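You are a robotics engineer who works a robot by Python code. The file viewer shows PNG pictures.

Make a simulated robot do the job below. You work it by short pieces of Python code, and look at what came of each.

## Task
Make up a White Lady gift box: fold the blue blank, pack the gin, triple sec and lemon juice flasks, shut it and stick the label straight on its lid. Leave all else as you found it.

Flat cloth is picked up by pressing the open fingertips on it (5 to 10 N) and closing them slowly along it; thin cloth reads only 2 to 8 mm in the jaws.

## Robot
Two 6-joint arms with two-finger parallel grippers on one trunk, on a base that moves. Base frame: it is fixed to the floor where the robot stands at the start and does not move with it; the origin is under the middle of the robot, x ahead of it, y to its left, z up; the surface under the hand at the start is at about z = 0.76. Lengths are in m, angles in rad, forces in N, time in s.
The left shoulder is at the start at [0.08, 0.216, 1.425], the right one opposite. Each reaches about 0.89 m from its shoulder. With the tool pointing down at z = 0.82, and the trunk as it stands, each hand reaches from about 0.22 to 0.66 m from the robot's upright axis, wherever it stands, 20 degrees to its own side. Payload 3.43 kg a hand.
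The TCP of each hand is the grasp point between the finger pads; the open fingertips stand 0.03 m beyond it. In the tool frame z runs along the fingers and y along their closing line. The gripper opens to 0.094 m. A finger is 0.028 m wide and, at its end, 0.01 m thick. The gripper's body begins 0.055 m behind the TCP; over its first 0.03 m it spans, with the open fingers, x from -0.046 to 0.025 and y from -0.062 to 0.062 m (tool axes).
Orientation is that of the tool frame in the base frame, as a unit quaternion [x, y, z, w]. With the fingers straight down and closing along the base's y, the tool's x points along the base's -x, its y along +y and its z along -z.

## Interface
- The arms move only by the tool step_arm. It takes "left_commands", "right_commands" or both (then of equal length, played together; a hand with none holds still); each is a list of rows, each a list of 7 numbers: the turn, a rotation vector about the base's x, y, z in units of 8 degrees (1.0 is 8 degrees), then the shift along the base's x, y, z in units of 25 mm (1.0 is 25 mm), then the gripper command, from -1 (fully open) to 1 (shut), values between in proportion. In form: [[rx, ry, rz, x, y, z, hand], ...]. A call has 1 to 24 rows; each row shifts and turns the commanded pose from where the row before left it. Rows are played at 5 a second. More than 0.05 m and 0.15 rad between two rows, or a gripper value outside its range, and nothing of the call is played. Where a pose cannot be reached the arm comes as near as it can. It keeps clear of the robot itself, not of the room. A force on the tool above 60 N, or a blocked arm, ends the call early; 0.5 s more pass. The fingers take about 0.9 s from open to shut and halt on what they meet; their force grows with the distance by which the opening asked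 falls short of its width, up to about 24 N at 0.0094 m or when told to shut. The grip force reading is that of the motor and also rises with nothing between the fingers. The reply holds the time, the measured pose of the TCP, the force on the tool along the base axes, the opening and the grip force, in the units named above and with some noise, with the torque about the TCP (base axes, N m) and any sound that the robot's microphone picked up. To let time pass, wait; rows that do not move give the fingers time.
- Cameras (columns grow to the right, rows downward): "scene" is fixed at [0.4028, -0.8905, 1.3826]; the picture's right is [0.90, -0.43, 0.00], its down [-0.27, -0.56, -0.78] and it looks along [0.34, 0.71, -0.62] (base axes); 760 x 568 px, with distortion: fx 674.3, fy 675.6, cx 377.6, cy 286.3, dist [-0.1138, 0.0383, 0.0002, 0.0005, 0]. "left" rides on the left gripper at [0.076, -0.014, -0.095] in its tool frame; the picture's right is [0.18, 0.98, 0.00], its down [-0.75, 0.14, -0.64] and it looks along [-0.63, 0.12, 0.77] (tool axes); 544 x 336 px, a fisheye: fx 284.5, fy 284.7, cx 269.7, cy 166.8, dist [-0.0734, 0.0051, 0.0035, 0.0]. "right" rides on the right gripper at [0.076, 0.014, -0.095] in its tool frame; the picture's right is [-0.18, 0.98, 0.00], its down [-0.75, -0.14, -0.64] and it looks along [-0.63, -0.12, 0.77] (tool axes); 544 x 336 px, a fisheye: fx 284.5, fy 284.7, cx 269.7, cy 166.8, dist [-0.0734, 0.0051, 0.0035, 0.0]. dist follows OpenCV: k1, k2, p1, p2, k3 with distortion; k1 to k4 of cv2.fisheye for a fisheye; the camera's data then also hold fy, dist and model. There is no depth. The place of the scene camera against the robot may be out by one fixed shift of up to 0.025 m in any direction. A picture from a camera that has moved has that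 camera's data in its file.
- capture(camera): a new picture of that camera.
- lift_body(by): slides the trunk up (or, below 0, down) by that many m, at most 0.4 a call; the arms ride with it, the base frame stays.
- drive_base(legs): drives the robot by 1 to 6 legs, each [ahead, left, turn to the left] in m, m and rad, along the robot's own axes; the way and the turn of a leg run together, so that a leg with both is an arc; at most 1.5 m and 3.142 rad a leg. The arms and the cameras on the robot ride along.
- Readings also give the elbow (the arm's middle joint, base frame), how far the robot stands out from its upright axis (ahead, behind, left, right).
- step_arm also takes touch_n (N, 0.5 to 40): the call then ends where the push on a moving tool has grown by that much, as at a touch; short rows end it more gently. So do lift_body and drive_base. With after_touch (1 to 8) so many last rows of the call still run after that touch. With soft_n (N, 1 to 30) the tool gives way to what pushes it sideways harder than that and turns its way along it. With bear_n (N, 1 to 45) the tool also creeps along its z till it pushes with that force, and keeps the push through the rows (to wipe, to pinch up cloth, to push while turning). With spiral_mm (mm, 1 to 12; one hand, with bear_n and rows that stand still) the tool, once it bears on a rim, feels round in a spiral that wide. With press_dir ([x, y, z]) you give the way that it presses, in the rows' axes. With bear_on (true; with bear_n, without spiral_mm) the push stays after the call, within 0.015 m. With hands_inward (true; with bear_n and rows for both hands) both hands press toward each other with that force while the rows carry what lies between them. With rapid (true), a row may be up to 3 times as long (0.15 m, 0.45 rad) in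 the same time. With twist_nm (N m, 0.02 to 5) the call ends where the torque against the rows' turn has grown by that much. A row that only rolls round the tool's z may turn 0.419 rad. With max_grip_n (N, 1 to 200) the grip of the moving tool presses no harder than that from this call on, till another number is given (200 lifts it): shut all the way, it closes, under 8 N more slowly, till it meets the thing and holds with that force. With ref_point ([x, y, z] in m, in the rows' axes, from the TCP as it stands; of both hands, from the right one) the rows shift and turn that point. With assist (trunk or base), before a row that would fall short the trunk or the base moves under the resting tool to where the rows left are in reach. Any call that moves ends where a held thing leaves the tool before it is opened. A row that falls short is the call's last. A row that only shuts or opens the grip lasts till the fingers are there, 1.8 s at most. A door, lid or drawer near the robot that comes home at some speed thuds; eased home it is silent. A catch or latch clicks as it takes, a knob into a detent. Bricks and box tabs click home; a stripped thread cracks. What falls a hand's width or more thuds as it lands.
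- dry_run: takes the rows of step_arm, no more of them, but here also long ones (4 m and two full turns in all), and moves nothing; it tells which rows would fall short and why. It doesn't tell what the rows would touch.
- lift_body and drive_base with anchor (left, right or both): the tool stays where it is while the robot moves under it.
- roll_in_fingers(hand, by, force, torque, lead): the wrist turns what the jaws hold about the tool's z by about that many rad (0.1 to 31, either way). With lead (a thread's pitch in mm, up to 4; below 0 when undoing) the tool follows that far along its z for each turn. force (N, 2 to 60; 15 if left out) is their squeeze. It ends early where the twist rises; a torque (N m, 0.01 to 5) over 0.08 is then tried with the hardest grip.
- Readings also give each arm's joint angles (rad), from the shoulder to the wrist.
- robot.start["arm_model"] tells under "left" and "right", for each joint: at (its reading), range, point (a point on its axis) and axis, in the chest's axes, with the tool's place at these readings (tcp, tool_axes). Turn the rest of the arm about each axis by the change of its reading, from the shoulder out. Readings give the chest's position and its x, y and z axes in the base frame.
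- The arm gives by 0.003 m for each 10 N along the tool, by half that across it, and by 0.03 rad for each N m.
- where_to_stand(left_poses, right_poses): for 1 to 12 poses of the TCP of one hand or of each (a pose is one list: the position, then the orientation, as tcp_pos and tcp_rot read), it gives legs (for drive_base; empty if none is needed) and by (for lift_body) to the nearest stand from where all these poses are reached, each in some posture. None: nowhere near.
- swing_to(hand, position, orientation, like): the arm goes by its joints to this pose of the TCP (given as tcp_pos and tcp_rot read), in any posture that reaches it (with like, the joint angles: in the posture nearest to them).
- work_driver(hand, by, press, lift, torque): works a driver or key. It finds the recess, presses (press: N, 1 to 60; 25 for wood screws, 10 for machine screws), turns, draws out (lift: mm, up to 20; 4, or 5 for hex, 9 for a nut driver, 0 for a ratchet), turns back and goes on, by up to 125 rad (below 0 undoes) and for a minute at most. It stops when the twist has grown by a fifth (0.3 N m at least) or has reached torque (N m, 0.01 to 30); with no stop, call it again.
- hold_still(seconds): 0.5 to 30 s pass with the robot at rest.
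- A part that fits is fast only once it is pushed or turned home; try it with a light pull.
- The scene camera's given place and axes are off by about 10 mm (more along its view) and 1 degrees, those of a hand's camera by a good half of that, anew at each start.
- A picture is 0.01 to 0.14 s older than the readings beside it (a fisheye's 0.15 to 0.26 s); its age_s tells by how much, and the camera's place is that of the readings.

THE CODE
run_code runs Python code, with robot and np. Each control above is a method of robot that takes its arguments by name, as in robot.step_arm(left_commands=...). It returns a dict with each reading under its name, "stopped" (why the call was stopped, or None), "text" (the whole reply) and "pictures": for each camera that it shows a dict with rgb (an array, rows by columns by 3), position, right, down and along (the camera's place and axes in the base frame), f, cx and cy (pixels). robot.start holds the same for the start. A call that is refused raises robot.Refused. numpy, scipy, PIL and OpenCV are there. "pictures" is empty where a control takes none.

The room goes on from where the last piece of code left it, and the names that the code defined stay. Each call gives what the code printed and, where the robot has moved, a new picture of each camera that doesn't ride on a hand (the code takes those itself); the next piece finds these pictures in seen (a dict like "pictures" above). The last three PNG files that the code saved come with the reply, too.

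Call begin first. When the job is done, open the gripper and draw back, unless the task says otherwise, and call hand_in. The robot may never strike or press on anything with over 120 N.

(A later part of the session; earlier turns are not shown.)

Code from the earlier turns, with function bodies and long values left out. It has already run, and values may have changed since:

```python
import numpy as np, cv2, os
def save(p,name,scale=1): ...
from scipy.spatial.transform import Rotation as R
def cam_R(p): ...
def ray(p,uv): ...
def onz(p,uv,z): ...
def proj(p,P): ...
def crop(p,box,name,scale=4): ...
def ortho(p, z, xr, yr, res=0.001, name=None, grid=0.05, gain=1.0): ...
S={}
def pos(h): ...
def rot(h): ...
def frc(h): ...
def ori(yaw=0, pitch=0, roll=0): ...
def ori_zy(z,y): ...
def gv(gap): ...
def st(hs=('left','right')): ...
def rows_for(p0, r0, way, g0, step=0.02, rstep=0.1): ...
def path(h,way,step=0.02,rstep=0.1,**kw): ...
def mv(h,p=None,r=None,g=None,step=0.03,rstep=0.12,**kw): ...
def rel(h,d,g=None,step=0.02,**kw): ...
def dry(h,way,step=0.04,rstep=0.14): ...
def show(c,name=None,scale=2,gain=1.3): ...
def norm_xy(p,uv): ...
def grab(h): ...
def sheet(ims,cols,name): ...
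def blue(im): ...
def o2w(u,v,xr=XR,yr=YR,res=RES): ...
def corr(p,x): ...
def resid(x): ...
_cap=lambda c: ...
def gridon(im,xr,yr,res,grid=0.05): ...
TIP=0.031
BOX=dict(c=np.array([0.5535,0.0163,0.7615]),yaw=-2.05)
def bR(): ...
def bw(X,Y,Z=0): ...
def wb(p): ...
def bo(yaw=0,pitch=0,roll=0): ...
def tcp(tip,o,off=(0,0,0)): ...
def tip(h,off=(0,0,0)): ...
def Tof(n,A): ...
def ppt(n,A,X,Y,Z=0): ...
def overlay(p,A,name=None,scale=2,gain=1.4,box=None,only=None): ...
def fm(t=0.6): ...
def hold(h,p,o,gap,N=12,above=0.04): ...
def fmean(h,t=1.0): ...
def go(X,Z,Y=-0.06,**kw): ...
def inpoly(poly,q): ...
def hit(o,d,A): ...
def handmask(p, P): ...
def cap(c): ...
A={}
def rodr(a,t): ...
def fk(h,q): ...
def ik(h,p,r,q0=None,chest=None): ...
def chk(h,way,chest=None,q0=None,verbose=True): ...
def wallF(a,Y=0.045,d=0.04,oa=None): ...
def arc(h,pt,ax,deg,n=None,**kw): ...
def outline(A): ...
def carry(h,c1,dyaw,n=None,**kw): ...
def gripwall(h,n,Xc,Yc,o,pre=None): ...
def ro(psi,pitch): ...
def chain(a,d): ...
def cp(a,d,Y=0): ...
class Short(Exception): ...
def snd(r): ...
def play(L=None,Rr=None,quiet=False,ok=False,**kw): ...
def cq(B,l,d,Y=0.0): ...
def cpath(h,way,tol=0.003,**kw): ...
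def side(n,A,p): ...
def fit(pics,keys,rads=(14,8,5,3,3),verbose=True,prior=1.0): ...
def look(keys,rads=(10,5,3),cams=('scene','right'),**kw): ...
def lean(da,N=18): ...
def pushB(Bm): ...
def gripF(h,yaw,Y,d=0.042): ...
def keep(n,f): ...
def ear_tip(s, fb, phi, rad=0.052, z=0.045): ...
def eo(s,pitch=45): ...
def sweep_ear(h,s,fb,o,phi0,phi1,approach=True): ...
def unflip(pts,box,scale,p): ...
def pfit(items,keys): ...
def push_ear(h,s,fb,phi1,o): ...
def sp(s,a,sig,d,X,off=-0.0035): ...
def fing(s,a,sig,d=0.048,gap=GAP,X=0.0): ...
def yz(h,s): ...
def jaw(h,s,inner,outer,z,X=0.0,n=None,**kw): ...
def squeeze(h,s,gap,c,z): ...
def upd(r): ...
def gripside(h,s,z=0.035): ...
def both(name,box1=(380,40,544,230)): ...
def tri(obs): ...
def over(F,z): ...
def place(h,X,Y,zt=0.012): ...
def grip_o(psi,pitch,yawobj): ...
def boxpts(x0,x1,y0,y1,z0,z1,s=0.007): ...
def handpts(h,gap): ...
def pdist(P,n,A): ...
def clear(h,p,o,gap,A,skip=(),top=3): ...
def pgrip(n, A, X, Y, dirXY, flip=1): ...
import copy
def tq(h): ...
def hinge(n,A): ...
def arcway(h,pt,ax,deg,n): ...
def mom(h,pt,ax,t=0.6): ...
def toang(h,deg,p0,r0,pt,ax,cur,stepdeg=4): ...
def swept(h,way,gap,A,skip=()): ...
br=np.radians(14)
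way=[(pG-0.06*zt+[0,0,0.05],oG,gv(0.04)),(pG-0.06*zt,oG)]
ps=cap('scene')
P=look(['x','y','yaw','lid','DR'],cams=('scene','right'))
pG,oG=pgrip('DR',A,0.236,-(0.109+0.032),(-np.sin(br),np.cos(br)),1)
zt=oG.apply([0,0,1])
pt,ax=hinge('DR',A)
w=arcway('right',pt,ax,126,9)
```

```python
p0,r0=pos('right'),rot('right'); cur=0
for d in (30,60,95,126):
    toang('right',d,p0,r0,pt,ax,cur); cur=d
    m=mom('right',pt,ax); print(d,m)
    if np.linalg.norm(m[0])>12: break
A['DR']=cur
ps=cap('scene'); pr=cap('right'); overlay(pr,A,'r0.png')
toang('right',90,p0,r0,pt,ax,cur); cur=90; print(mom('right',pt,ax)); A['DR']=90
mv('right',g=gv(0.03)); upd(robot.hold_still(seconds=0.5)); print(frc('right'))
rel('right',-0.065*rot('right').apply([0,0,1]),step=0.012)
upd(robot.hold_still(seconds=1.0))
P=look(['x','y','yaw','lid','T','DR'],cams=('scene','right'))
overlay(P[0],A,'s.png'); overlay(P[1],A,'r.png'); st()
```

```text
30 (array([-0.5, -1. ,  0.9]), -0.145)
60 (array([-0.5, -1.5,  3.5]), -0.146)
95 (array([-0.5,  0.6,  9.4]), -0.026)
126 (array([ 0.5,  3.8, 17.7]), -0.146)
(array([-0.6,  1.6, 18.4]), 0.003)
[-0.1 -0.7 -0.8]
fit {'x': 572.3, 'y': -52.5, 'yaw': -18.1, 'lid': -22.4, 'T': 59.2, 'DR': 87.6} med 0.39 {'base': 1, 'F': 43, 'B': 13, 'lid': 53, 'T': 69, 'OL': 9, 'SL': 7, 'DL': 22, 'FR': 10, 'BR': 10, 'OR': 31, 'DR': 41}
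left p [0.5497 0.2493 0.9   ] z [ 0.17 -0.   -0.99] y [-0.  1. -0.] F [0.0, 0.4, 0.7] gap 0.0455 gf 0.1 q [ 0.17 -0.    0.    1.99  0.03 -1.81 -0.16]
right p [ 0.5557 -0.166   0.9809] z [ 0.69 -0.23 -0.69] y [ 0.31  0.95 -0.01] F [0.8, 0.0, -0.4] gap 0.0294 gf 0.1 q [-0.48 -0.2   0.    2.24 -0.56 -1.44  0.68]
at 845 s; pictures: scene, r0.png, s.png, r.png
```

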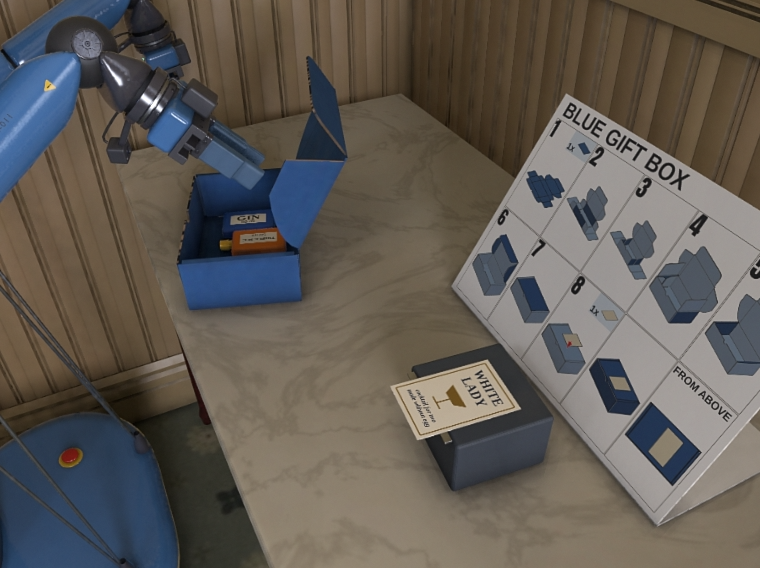

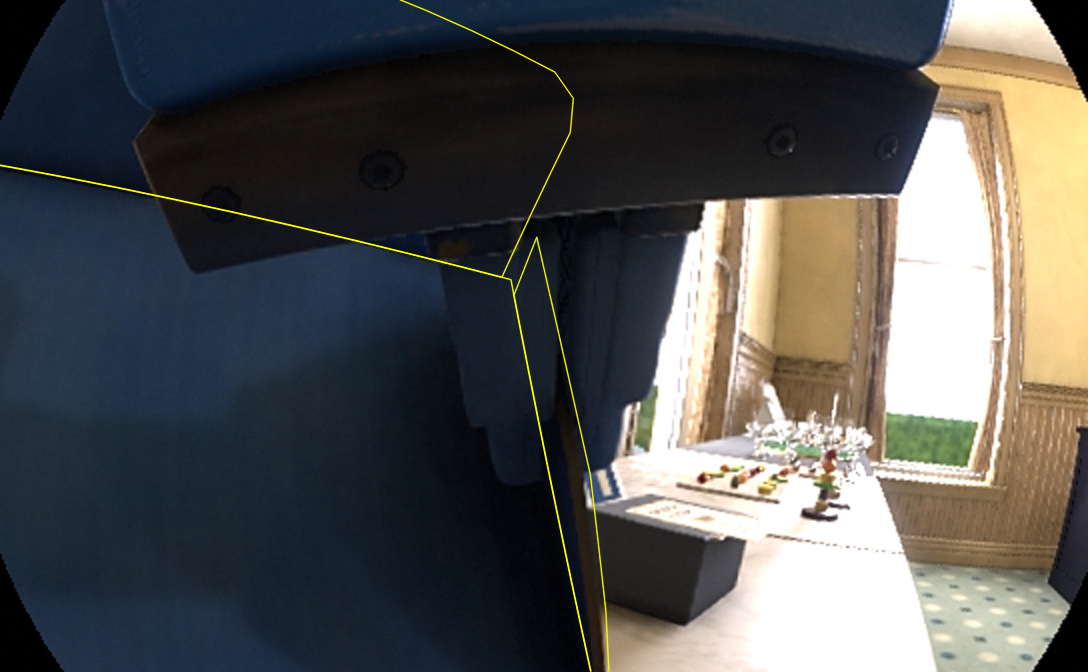

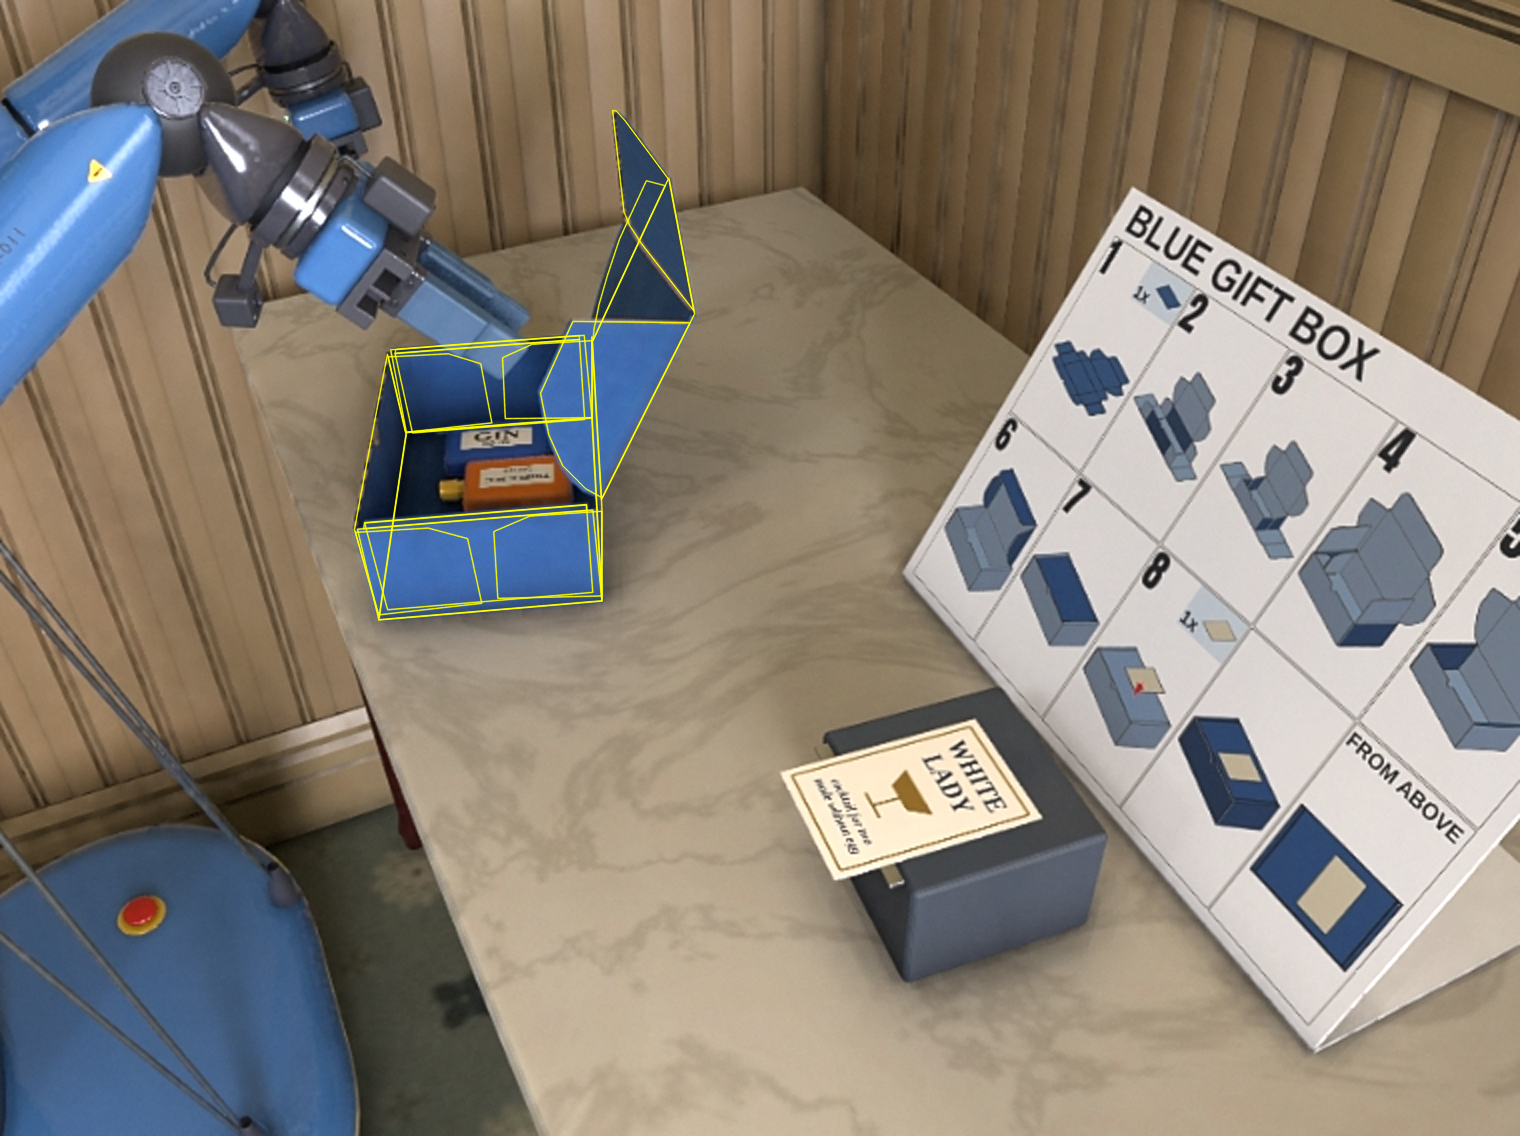

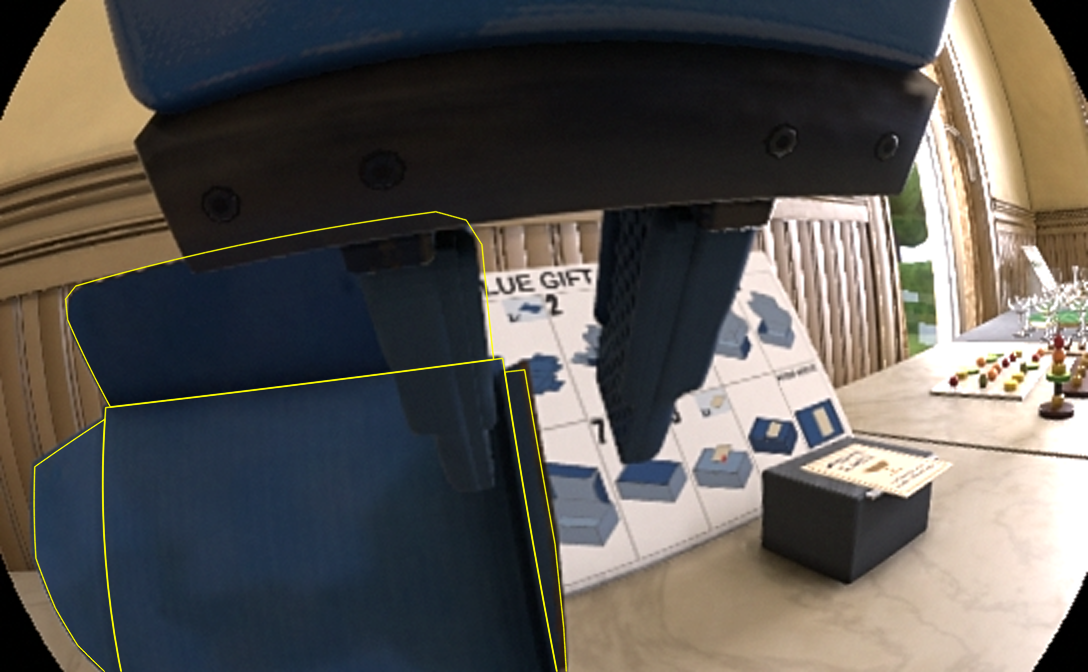

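```python
B0=copy.deepcopy(BOX)
for c,yw,ch in (((0.56,-0.12),18,(0.098,-0.024,1.372)),((0.56,-0.11),12,(0.098,-0.024,1.372)),((0.56,-0.12),18,(0.098,-0.10,1.372))):
    BOX['c']=np.r_[c,0.7607]; BOX['yaw']=yw
    print('==',c,yw,ch)
    h,n,s='left','DL',1; q=np.array([0.3,0.4,1.1,1.2,-1.8,-1.2])*[-1,1,1,-1,1,-1]
    for th in (-1,0,45,90,128):
        A2=dict(A); A2[n]=max(th,0)
        p,o=pgrip(n,A2,0.236,s*(0.109+0.032),(-np.sin(br),-s*np.cos(br)),-1)
        if th==-1: p=p-0.048*o.apply([0,0,1])
        q,e,P=ik(h,p,o,q,chest=ch)
        print('  ',th,np.round(p,3),np.round(o.apply([1,0,0]),2),np.round(q,2),'e %.3f'%e,'el',np.round(P[2],2),'wr',np.round(P[4],2),clear(h,p,o,0.007,A2,skip=(n,)))
BOX.update(B0)
print(S['left_joint angles'])
```

```text
== (0.56, -0.12) 18 (0.098, -0.024, 1.372)
   -1 [0.615 0.127 0.928] [-0.49  0.09 -0.87] [ 0.32  0.18  1.34  1.35 -1.68 -1.16] e 0.000 el [0.28 0.22 1.02] wr [0.57 0.32 0.97] wrist/wall 0.009 f-/lid 0.076 f+/lid 0.076
   0 [0.624 0.081 0.917] [-0.49  0.09 -0.87] [ 0.21  0.18  1.32  1.35 -1.56 -1.16] e 0.000 el [0.28 0.21 1.02] wr [0.58 0.28 0.96] f+/lid 0.030 f-/lid 0.030 body/DL 0.044
   45 [0.593 0.051 0.937] [-0.61 -0.02 -0.79] [-0.14 -0.22  2.01  0.53 -0.91 -0.23] e 0.000 el [0.14 0.2  1.01] wr [0.45 0.15 1.05] f+/lid 0.030 f-/lid 0.030 body/DL 0.044
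   90 [0.591 0.005 0.945] [-0.62 -0.2  -0.76] [-0.72  0.01  1.89 -0.72 -1.42  0.97] e 0.000 el [0.21 0.16 1.01] wr [ 0.44 -0.04  1.08] f-/lid 0.030 f+/lid 0.030 body/DL 0.044
   128 [ 0.614 -0.028  0.939] [-0.53 -0.33 -0.78] [-0.8   0.48  1.17 -0.97 -1.9   1.37] e 0.000 el [0.32 0.05 1.07] wr [ 0.54 -0.18  1.05] f-/lid 0.015 body/T 0.018 f+/lid 0.025
== (0.56, -0.11) 12 (0.098, -0.024, 1.372)
   -1 [0.64  0.13  0.928] [-0.48  0.15 -0.87] [ 0.3   0.33  1.14  1.33 -1.75 -1.23] e 0.000 el [0.32 0.24 1.04] wr [0.62 0.33 0.97] wrist/wall 0.004 f+/lid 0.076 f-/lid 0.076
   0 [0.645 0.083 0.917] [-0.48  0.15 -0.87] [ 0.2   0.31  1.13  1.34 -1.64 -1.24] e 0.000 el [0.32 0.22 1.04] wr [0.63 0.28 0.96] f-/lid 0.030 f+/lid 0.030 body/DL 0.044
   45 [0.61  0.057 0.937] [-0.61  0.04 -0.79] [-0.06 -0.14  1.94  0.67 -1.01 -0.41] e 0.000 el [0.16 0.19 1.01] wr [0.48 0.17 1.05] f-/lid 0.030 f+/lid 0.030 body/DL 0.044
   90 [0.604 0.011 0.945] [-0.64 -0.14 -0.76] [-0.66 -0.    1.91 -0.64 -1.32  0.84] e 0.000 el [0.21 0.17 1.01] wr [ 0.45 -0.02  1.08] f-/lid 0.030 f+/lid 0.030 body/DL 0.044
   128 [ 0.623 -0.024  0.939] [-0.56 -0.27 -0.78] [-0.79  0.44  1.24 -0.98 -1.82  1.28] e 0.000 el [0.31 0.06 1.06] wr [ 0.53 -0.17  1.05] f-/lid 0.015 body/T 0.018 f+/lid 0.025
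== (0.56, -0.12) 18 (0.098, -0.1, 1.372)
   -1 [0.615 0.127 0.928] [-0.49  0.09 -0.87] [ 0.48  0.28  1.22  1.32 -1.82 -1.23] e 0.000 el [0.3  0.18 1.03] wr [0.57 0.32 0.97] wrist/wall 0.009 f-/lid 0.076 f+/lid 0.076
   0 [0.624 0.081 0.917] [-0.49  0.09 -0.87] [ 0.38  0.25  1.22  1.33 -1.72 -1.23] e 0.000 el [0.29 0.16 1.03] wr [0.58 0.28 0.96] f+/lid 0.030 f-/lid 0.030 body/DL 0.044
   45 [0.593 0.051 0.937] [-0.61 -0.02 -0.79] [ 0.14 -0.22  2.01  0.73 -1.07 -0.49] e 0.000 el [0.14 0.11 1.01] wr [0.45 0.15 1.05] f+/lid 0.030 f-/lid 0.030 body/DL 0.044
   90 [0.591 0.005 0.945] [-0.62 -0.2  -0.76] [-0.54 -0.11  2.02 -0.63 -1.32  0.82] e 0.000 el [0.18 0.12 1.01] wr [ 0.44 -0.04  1.08] f-/lid 0.030 f+/lid 0.030 body/DL 0.044
   128 [ 0.614 -0.028  0.939] [-0.53 -0.33 -0.78] [-0.69  0.32  1.41 -0.99 -1.86  1.22] e 0.000 el [0.29 0.02 1.04] wr [ 0.54 -0.18  1.05] f-/lid 0.015 body/T 0.018 f+/lid 0.025
[0.169, -0.005, 0.0, 1.986, 0.03, -1.812, -0.157]
at 845 s; pictures: none, as the robot has not moved
```

```python
cpath('right',[((0.545,-0.24,0.985),ro(-5,38)),((0.54,-0.33,0.98),ori(0,25))],step=0.025)
r=upd(robot.drive_base(legs=[[0.0,-0.08,0.0]])); print(r['stopped'],r['robot x, y, heading'])
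A['lid']=-22.5; A['T']=58
way=[(bw(-0.01,0.1175,0.098+TIP),bo(0,2)),(bw(-0.01,0.1175,0.035+TIP),bo())]
swept('left',way[:1],0.045,A)
cpath('left',way,step=0.015)
mv('left',g=gv(0.008)); st(['left'])
carry('left',np.array([0.565,-0.15]),18-BOX['yaw'],step=0.012)
st(['left'])
mv('left',g=gv(0.045)); upd(robot.hold_still(seconds=0.5))
rel('left',(0,0,0.065))
upd(robot.hold_still(seconds=0.5))
P=look(['x','y','yaw','lid'],cams=('scene','left'))
overlay(P[0],A,'s.png'); overlay(P[1],A,'l.png'); st()
```

```text
None [0.0967, -0.1019, 0.002]
    f-/OL 0.033 f-/F 0.039 f+/OL 0.079
    f-/OL 0.024 f-/F 0.043 f+/OL 0.053
    f+/OL 0.029 f-/OL 0.033 f-/F 0.061
left p [0.5997 0.0625 0.8276] z [ 0. -0. -1.] y [ 0.31  0.95 -0.  ] F [-0.8, 1.2, 0.6] gap 0.0136 gf 14.5 q [-0.11  0.18  0.    1.53  0.   -1.72 -0.2 ]
left p [ 0.5181 -0.0417  0.8285] z [ 0.    0.01 -1.  ] y [-0.31  0.95  0.01] F [-0.9, 1.1, 1.4] gap 0.0136 gf 14.5 q [-0.43  0.04  0.    1.71 -0.01 -1.75  0.74]
fit {'x': 567.0, 'y': -146.9, 'yaw': 16.9, 'lid': -20.2} med 0.7 {'base': 1, 'B': 11, 'lid': 23, 'T': 40, 'DL': 9, 'BR': 9, 'OR': 36, 'DR': 22, 'OL': 21, 'SL': 20, 'SR': 6}
left p [ 0.5186 -0.0399  0.8902] z [ 0.  0. -1.] y [-0.31  0.95  0.  ] F [0.6, 0.2, -0.4] gap 0.0446 gf 0.1 q [-0.42  0.07  0.    1.87 -0.   -1.95  0.73]
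right p [ 0.5392 -0.412   0.9817] z [ 0.42  0.   -0.91] y [-0.  1.  0.] F [-0.1, 0.6, -0.1] gap 0.0294 gf 0.1 q [ 0.32 -0.07  0.    2.28  0.14 -1.79 -0.27]
at 861 s; pictures: scene, s.png, l.png
```

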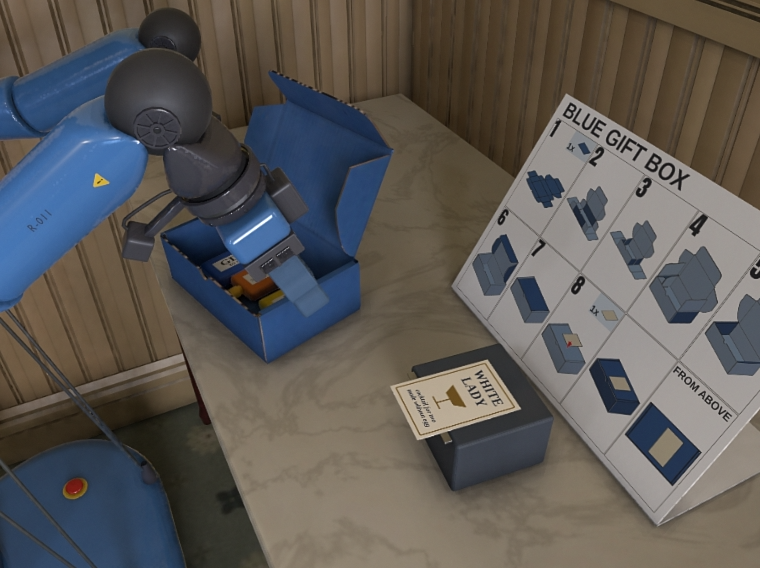

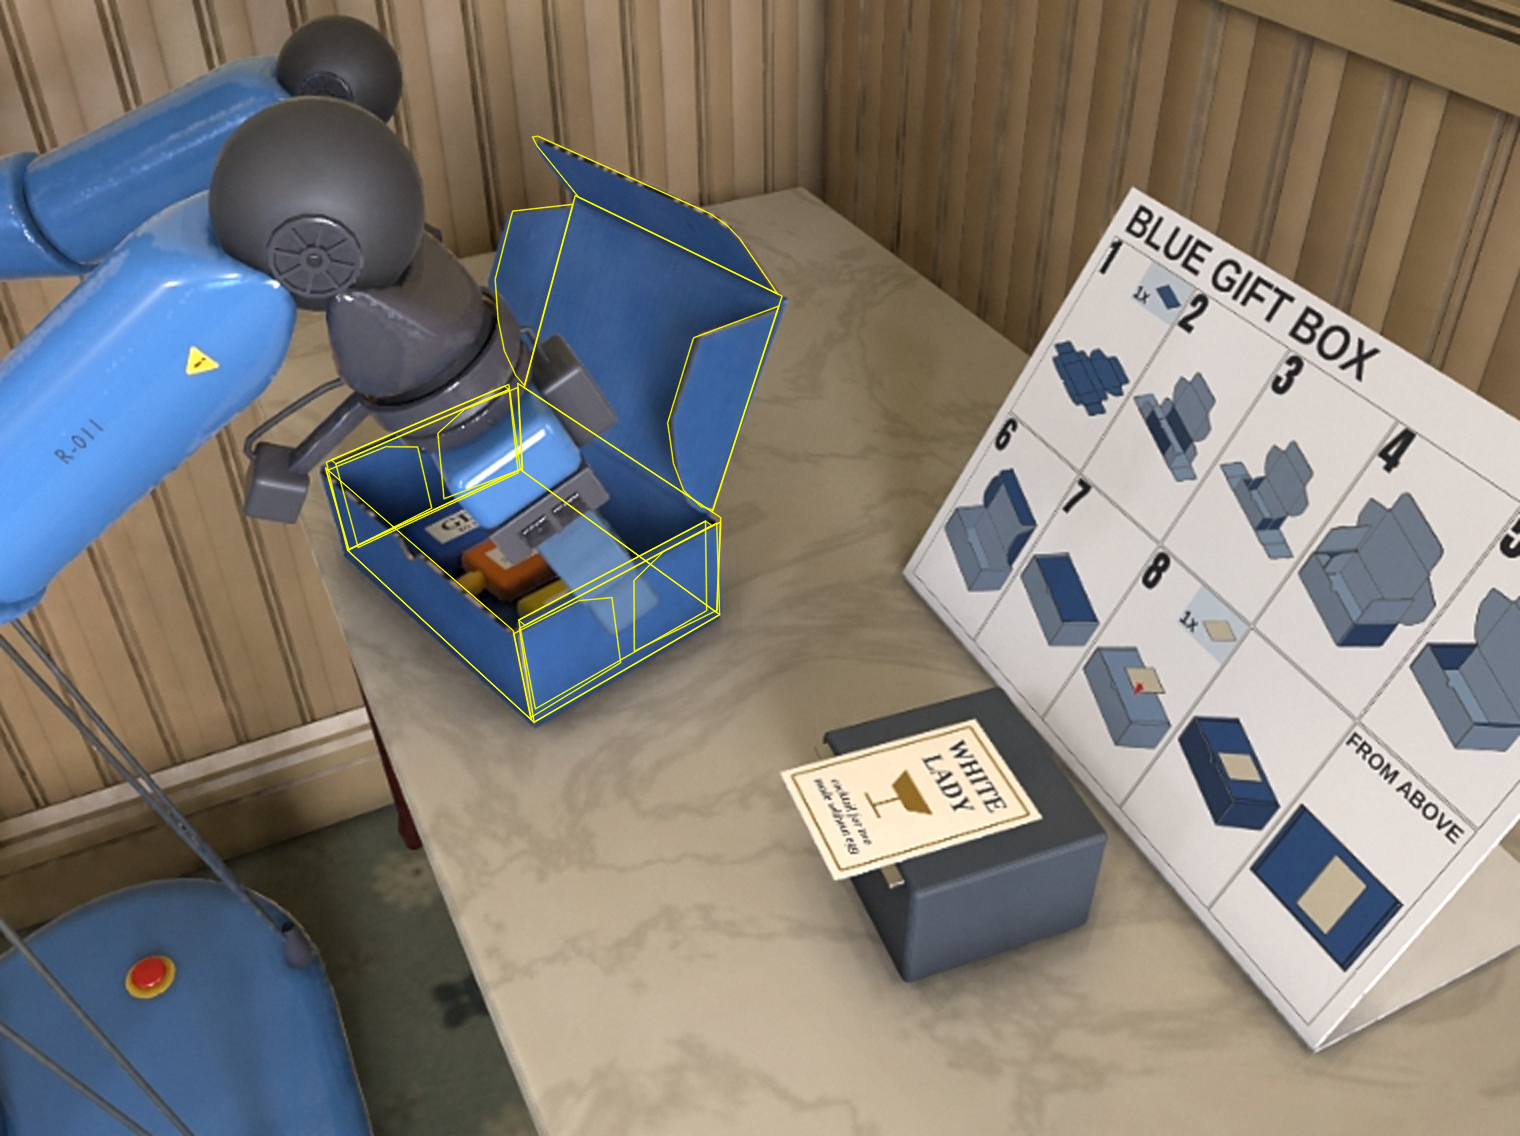

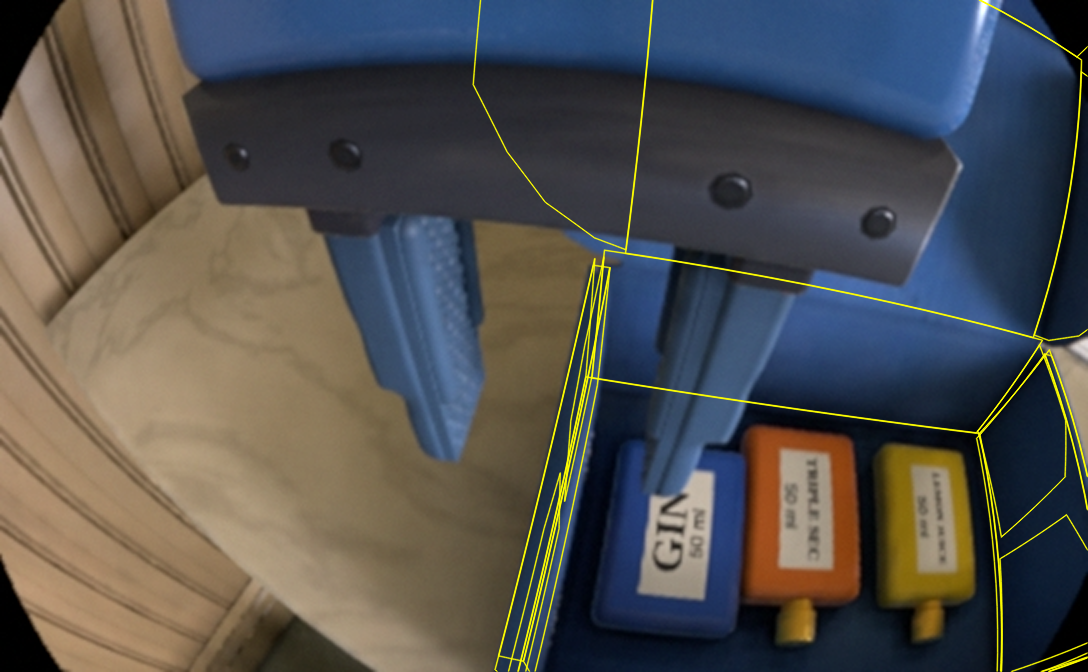

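```python
BOX['c'][:2]=(0.565,-0.149); BOX['yaw']=17.8; A['lid']=-22
pG,oG=pgrip('DL',A,0.236,(0.109+0.032),(-np.sin(br),-np.cos(br)),-1); zt=oG.apply([0,0,1])
way=[((0.525,0.04,0.905),ro(10,10),gv(0.04)),((0.55,0.10,0.94),ro(-30,45)),(pG-0.058*zt+[-0.015,0,0.01],oG),(pG-0.055*zt,oG)]
chk('left',way); swept('left',way,0.04,A)
cpath('left',way,step=0.02)
upd(robot.hold_still(seconds=0.6))
P=look(['x','y','yaw','lid','DL'],cams=('scene','left'))
overlay(P[0],A,'s.png'); overlay(P[1],A,'l.png'); st()
```

```text
[0.525 0.04  0.905] q [-0.24 -0.06  2.06 -0.07 -1.84  0.39] err 0.000 elbow [0.19 0.11 1.01] wrist [0.49 0.03 1.11]
[0.55 0.1  0.94] q [ 0.25 -0.26  2.18  0.53 -1.33 -0.74] err 0.000 elbow [0.12 0.1  1.01] wrist [0.42 0.17 1.08]
[0.603 0.107 0.94 ] q [ 0.46  0.21  1.34  1.34 -1.83 -1.17] err 0.000 elbow [0.28 0.16 1.03] wrist [0.56 0.3  0.98]
[0.619 0.104 0.93 ] q [ 0.44  0.26  1.25  1.33 -1.79 -1.21] err 0.000 elbow [0.29 0.17 1.03] wrist [0.58 0.3  0.97]
    f-/OL 0.026 f+/OL 0.050 body/T 0.061
    f-/OL 0.035 body/T 0.063 f-/DL 0.068
    f-/OL 0.055 f-/DL 0.063 body/T 0.070
    f-/DL 0.059 f+/DL 0.064 f-/OL 0.075
    f-/DL 0.057 f+/DL 0.059 f-/lid 0.095
    f-/DL 0.061 f+/DL 0.062 f-/lid 0.108
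    f+/DL 0.046 f-/DL 0.055 wrist/wall 0.091
    f+/DL 0.033 wrist/wall 0.049 f-/DL 0.049
    f+/DL 0.024 wrist/wall 0.028 f-/DL 0.044
    f+/DL 0.023 wrist/wall 0.029 f-/DL 0.038
    f+/DL 0.023 wrist/wall 0.030 f-/DL 0.032
    f-/DL 0.026 f+/DL 0.026 wrist/wall 0.031
fit {'x': 565.4, 'y': -150.0, 'yaw': 17.5, 'lid': -21.0, 'DL': 0.4} med 0.38 {'base': 1, 'B': 10, 'lid': 27, 'T': 46, 'DL': 26, 'BR': 8, 'OR': 29, 'DR': 45}
left p [0.6199 0.1037 0.9291] z [ 0.19 -0.96 -0.22] y [ 0.85  0.27 -0.45] F [0.1, 0.4, 0.2] gap 0.0408 gf 0.0 q [ 0.44  0.26  0.    1.26  1.33 -1.79 -1.21]
right p [ 0.5392 -0.4121  0.9816] z [ 0.42  0.   -0.91] y [-0.  1.  0.] F [-1.1, -0.6, 0.1] gap 0.0294 gf 0.1 q [ 0.32 -0.07  0.    2.28  0.14 -1.79 -0.27]
at 868 s; pictures: scene, s.png, l.png
```

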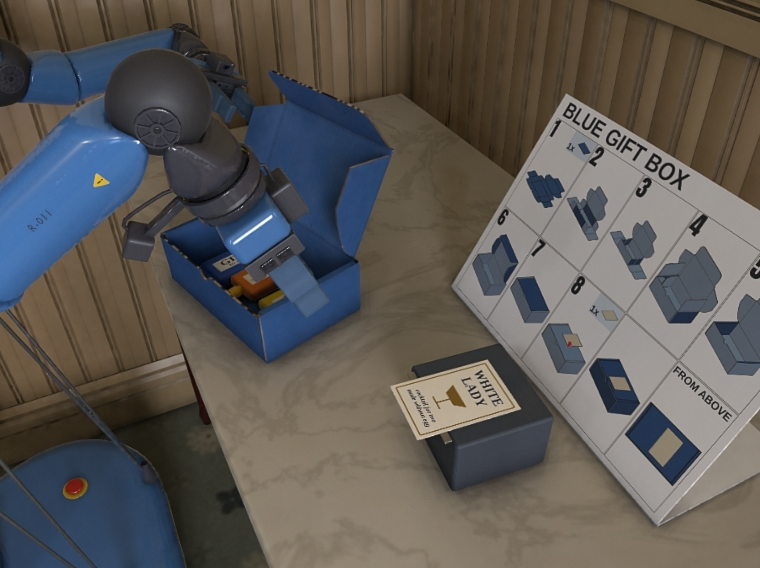

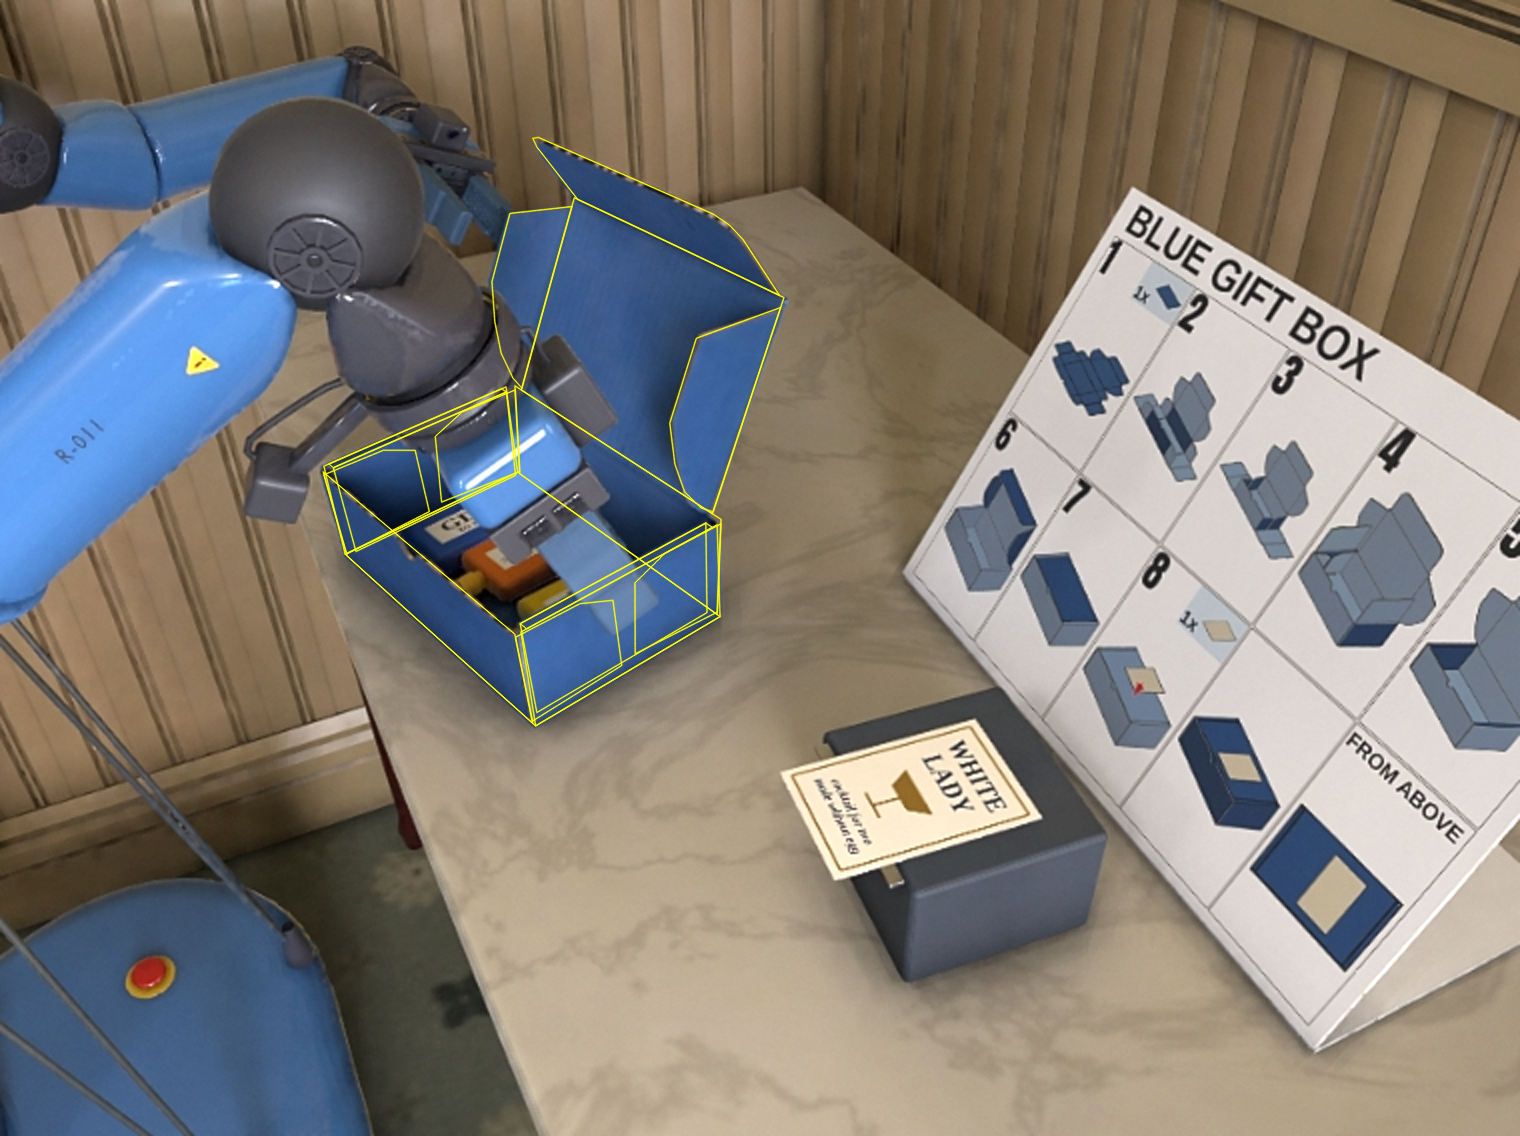

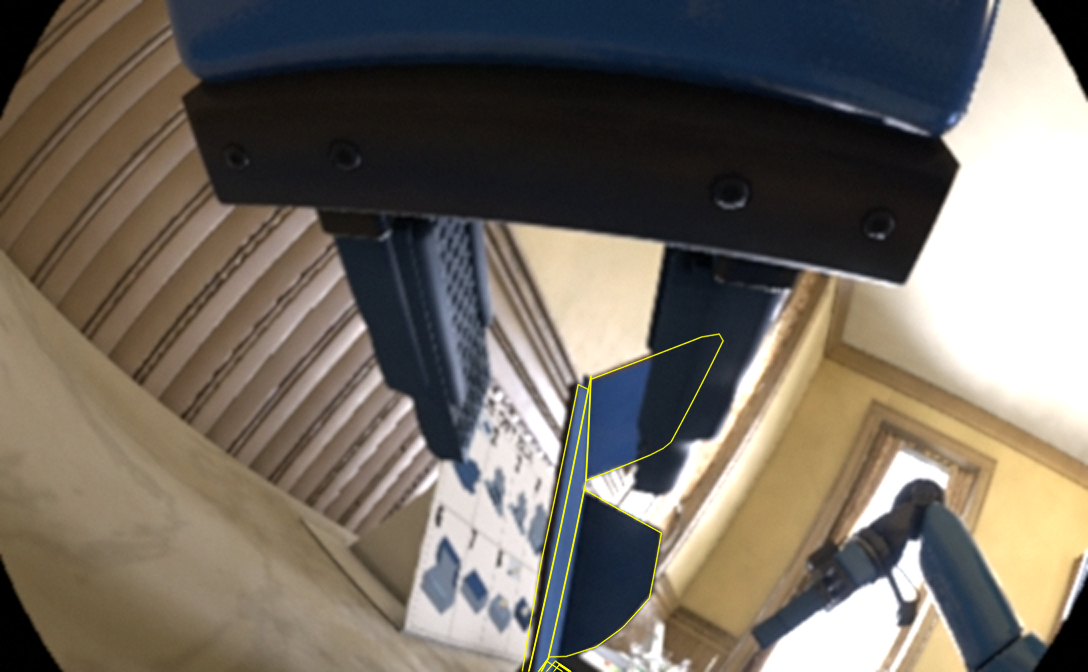

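```python
pG,oG=pgrip('DL',A,0.236,(0.109+0.032),(-np.sin(br),-np.cos(br)),-1); zt=oG.apply([0,0,1])
cpath('left',[(pG-0.045*zt,oG),(pG,oG)],step=0.012)
mv('left',g=1.0); st(['left'])
pt,ax=hinge('DL',A)
print(mom('left',pt,ax))
w=arcway('left',pt,ax,127,9); r=dry('left',w)
assert 'every row' in r['text']
p0,r0=pos('left'),rot('left'); cur=0
for d in (30,60,85,105,127):
    toang('left',d,p0,r0,pt,ax,cur); cur=d
    m=mom('left',pt,ax); print(d,m)
    if np.linalg.norm(m[0])>15: break
    dz=np.array([0,0,np.clip((m[0][2]-1)*0.0003,-0.001,0.003)]); p0=p0+dz; pt=pt+dz
A['DL']=cur
toang('left',90,p0,r0,pt,ax,cur); cur=90; print(mom('left',pt,ax)); A['DL']=90
mv('left',g=gv(0.03)); upd(robot.hold_still(seconds=0.5)); print(frc('left'))
rel('left',-0.065*rot('left').apply([0,0,1]),step=0.012)
upd(robot.hold_still(seconds=1.0))
P=look(['x','y','yaw','lid','T','DR','DL'],cams=('scene','left'))
overlay(P[0],A,'s.png'); overlay(P[1],A,'l.png'); st()
```

```text
left p [0.6269 0.0481 0.9203] z [ 0.2  -0.96 -0.22] y [ 0.86  0.28 -0.43] F [-0.9, 0.2, 0.6] gap 0.0066 gf 23.7 q [ 0.32  0.22  0.    1.27  1.34 -1.66 -1.21]
(array([-0.8, -0.2,  0. ]), 0.023)
every row is in reach
30 (array([0.4, 0.1, 1.3]), -0.117)
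60 (array([-1.2,  1.8,  2.9]), -0.12)
85 (array([ 0.4, -0.7,  2.7]), -0.01)
105 (array([-2. , -0.5,  8.1]), -0.068)
127 (array([-1.9, -0.7,  9.4]), -0.138)
(array([-1.2, -1. ,  6.1]), -0.052)
[ 1.7 -0.6  0.3]
fit {'x': 569.3, 'y': -153.8, 'yaw': 18.5, 'lid': -20.6, 'T': 60.2, 'DR': 85.3, 'DL': 85.5} med 0.3 {'base': 1, 'B': 9, 'lid': 26, 'T': 57, 'DL': 25, 'BR': 8, 'OR': 30, 'DR': 29}
left p [ 0.5487 -0.042   0.9865] z [ 0.74  0.23 -0.64] y [-0.3   0.96  0.  ] F [-0.4, -0.7, -0.4] gap 0.0297 gf 0.0 q [-0.74 -0.11  0.    2.15 -0.74 -1.51  0.88]
right p [ 0.5388 -0.4122  0.9811] z [ 0.42  0.01 -0.91] y [-0.01  1.    0.  ] F [0.2, -0.6, 0.4] gap 0.0294 gf 0.0 q [ 0.32 -0.07  0.    2.28  0.14 -1.79 -0.27]
at 890 s; pictures: scene, s.png, l.png
```

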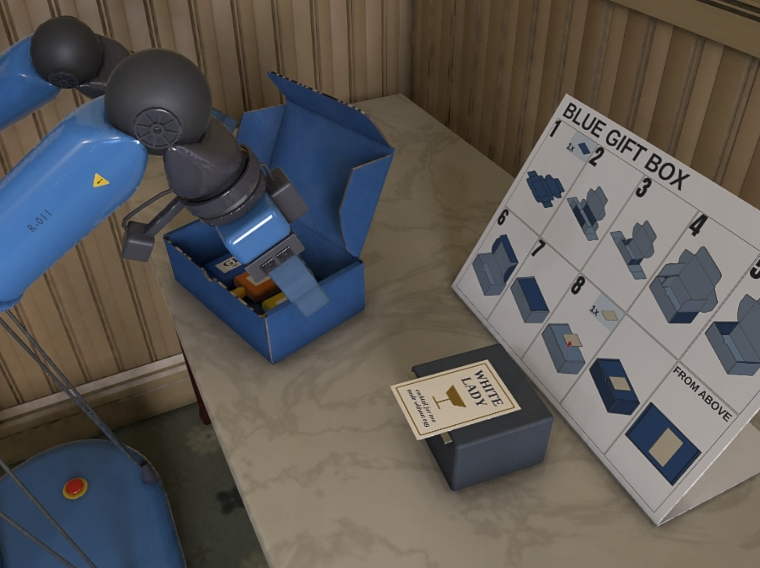

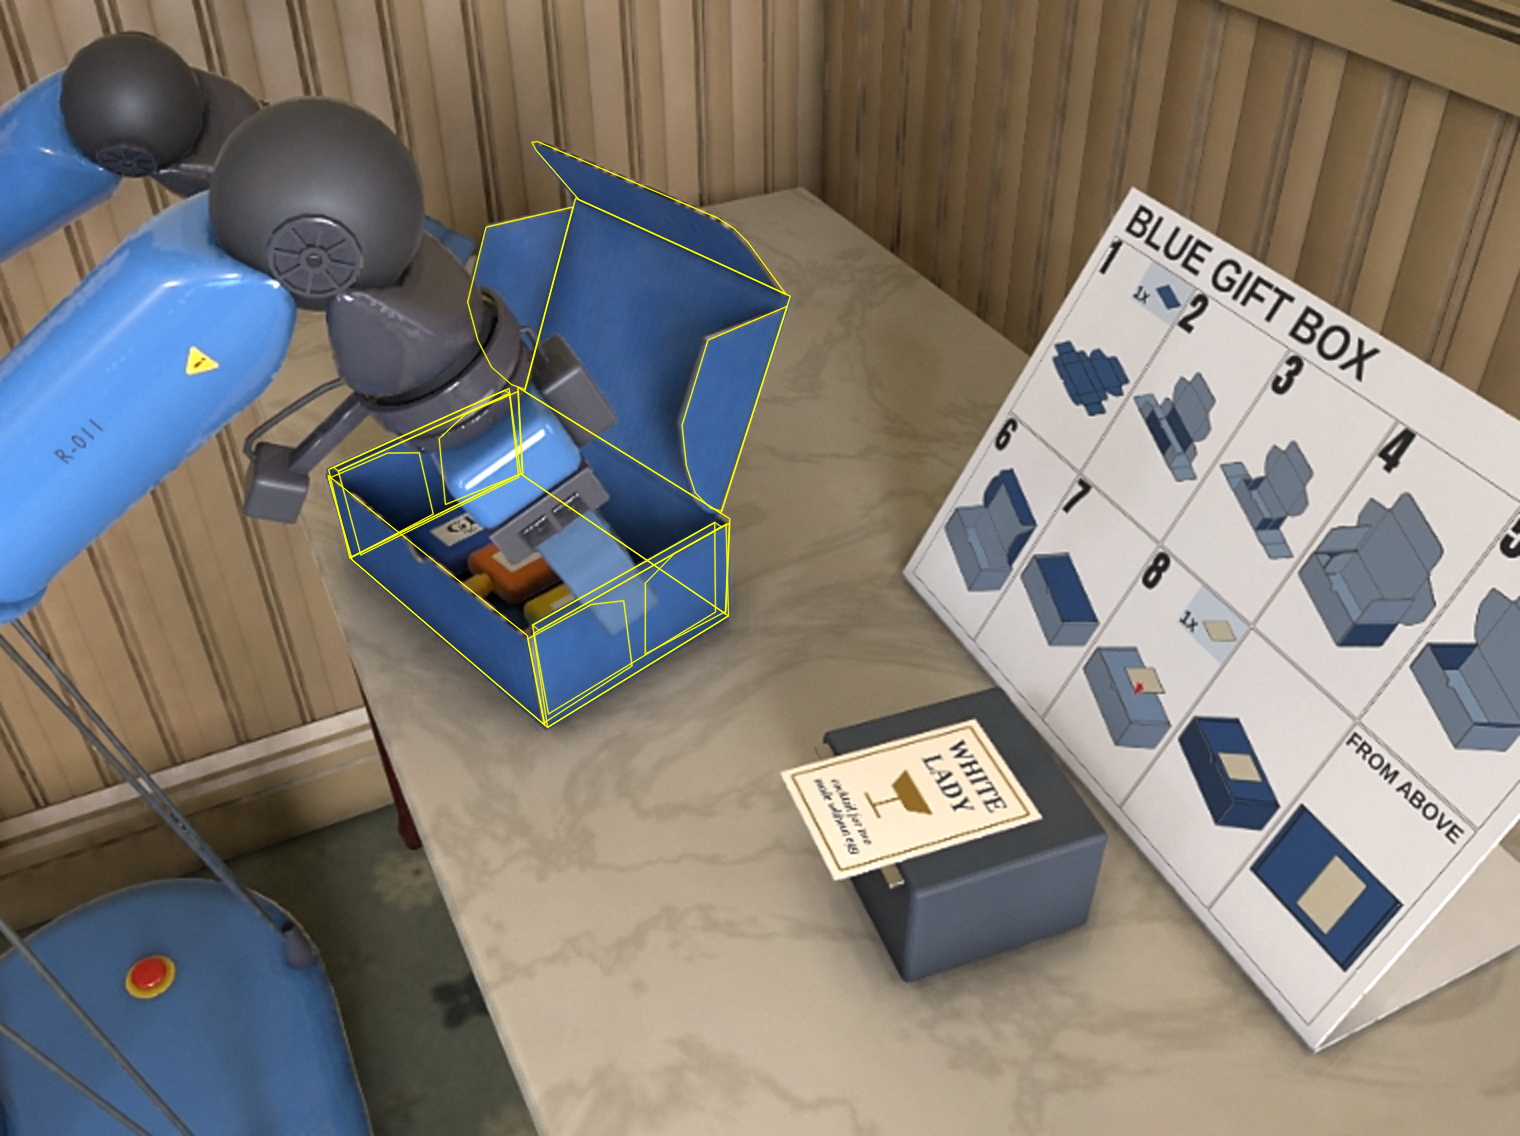

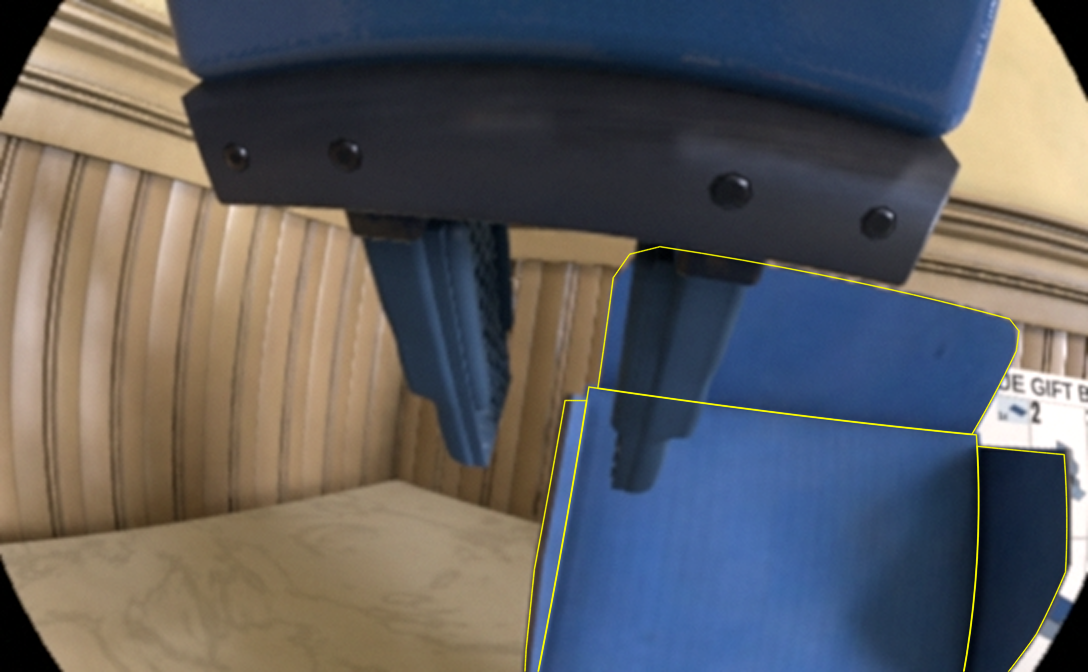

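```python
def rebend(h,n,s,to,hold_s=4,back=93):
    th0=A[n]
    pG,oG=pgrip(n,A,0.232,s*(0.109+0.034),(-np.sin(np.radians(10)),-s*np.cos(np.radians(10))),-s); zt=oG.apply([0,0,1])
    cpath(h,[(pG-0.055*zt,oG,gv(0.03)),(pG,oG)],step=0.012)
    mv(h,g=1.0); st([h])
    pt,ax=hinge(n,A); p0,r0=pos(h),rot(h)
    w=arcway(h,pt,ax,to-th0,4); r=dry(h,w); assert 'every row' in r['text']
    print(clear(h,w[-1][0],w[-1][1],0.007,dict(A,**{n:to}),skip=(n,)))
    toang(h,to-th0,p0,r0,pt,ax,0); print(mom(h,pt,ax,hold_s))
    toang(h,back-th0,p0,r0,pt,ax,to-th0); print(mom(h,pt,ax)); A[n]=back
    mv(h,g=gv(0.03)); upd(robot.hold_still(seconds=0.5))
    rel(h,-0.065*rot(h).apply([0,0,1]),step=0.012)
    upd(robot.hold_still(seconds=1.0))
rebend('left','DL',1,130)
P=look(['x','y','yaw','lid','T','DR','DL'],cams=('scene','left'))
overlay(P[1],A,'l.png')
cpath('left',[((0.535,0.05,0.985),ro(10,40)),((0.54,0.17,0.93),ori(0,15))],step=0.025)
pG,oG=pgrip('DR',A,0.232,-(0.109+0.034),(-np.sin(np.radians(10)),np.cos(np.radians(10))),1); zt=oG.apply([0,0,1])
way=[((0.57,-0.32,0.99),ro(10,42)),(pG-0.065*zt,oG)]
swept('right',way,0.03,A); cpath('right',way,step=0.025)
upd(robot.hold_still(seconds=0.6))
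P=look(['x','y','yaw','lid','T','DR','DL'],cams=('scene','right'))
overlay(P[0],A,'s.png'); overlay(P[1],A,'r.png'); st()
```

```text
left p [ 0.5897 -0.0276  0.9407] z [ 0.8   0.18 -0.57] y [-0.25  0.97 -0.04] F [-0.4, 0.2, -1.0] gap 0.0063 gf 24.2 q [-0.62 -0.14  0.    1.98 -0.72 -1.19  0.93]
every row is in reach
f-/lid 0.016 body/T 0.027 f+/lid 0.027
(array([-1.5,  1.2, -0.2]), -0.148)
(array([0.8, 0.9, 1.3]), -0.026)
fit {'x': 573.2, 'y': -157.4, 'yaw': 20.2, 'lid': -20.6, 'T': 60.4, 'DR': 85.7, 'DL': 89.5} med 0.29 {'base': 1, 'B': 9, 'lid': 25, 'T': 57, 'DL': 21, 'BR': 7, 'OR': 30, 'DR': 30}
    f-/disp 0.110 f+/disp 0.115 f+/OR 0.128
    f-/disp 0.112 f+/DR 0.116 f+/OR 0.121
    f+/DR 0.092 f-/DR 0.112 f+/OR 0.120
    f+/DR 0.070 f-/DR 0.086 f+/OR 0.117
    f+/DR 0.051 f-/DR 0.060 f+/T 0.105
    f-/DR 0.033 f+/DR 0.033 f+/T 0.087
fit {'x': 573.1, 'y': -157.6, 'yaw': 19.8, 'lid': -20.8, 'T': 60.7, 'DR': 85.6, 'DL': 91.3} med 0.35 {'base': 1, 'F': 8, 'B': 9, 'lid': 24, 'T': 59, 'FL': 9, 'OL': 10, 'SL': 1, 'DL': 21, 'BR': 8, 'OR': 30, 'DR': 34}
left p [0.5405 0.1704 0.9301] z [ 0.25 -0.   -0.97] y [ 0.  1. -0.] F [0.5, 0.5, 0.5] gap 0.0296 gf 0.0 q [ 0.19 -0.05  0.    2.12  0.05 -1.82 -0.18]
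right p [ 0.6216 -0.2669  0.976 ] z [ 0.74  0.34 -0.57] y [-0.4   0.92  0.03] F [-0.6, -0.5, -0.7] gap 0.0294 gf 0.1 q [ 0.06 -0.15  0.    2.11  0.44 -1.1  -0.48]
at 911 s; pictures: scene, l.png, s.png, r.png
```

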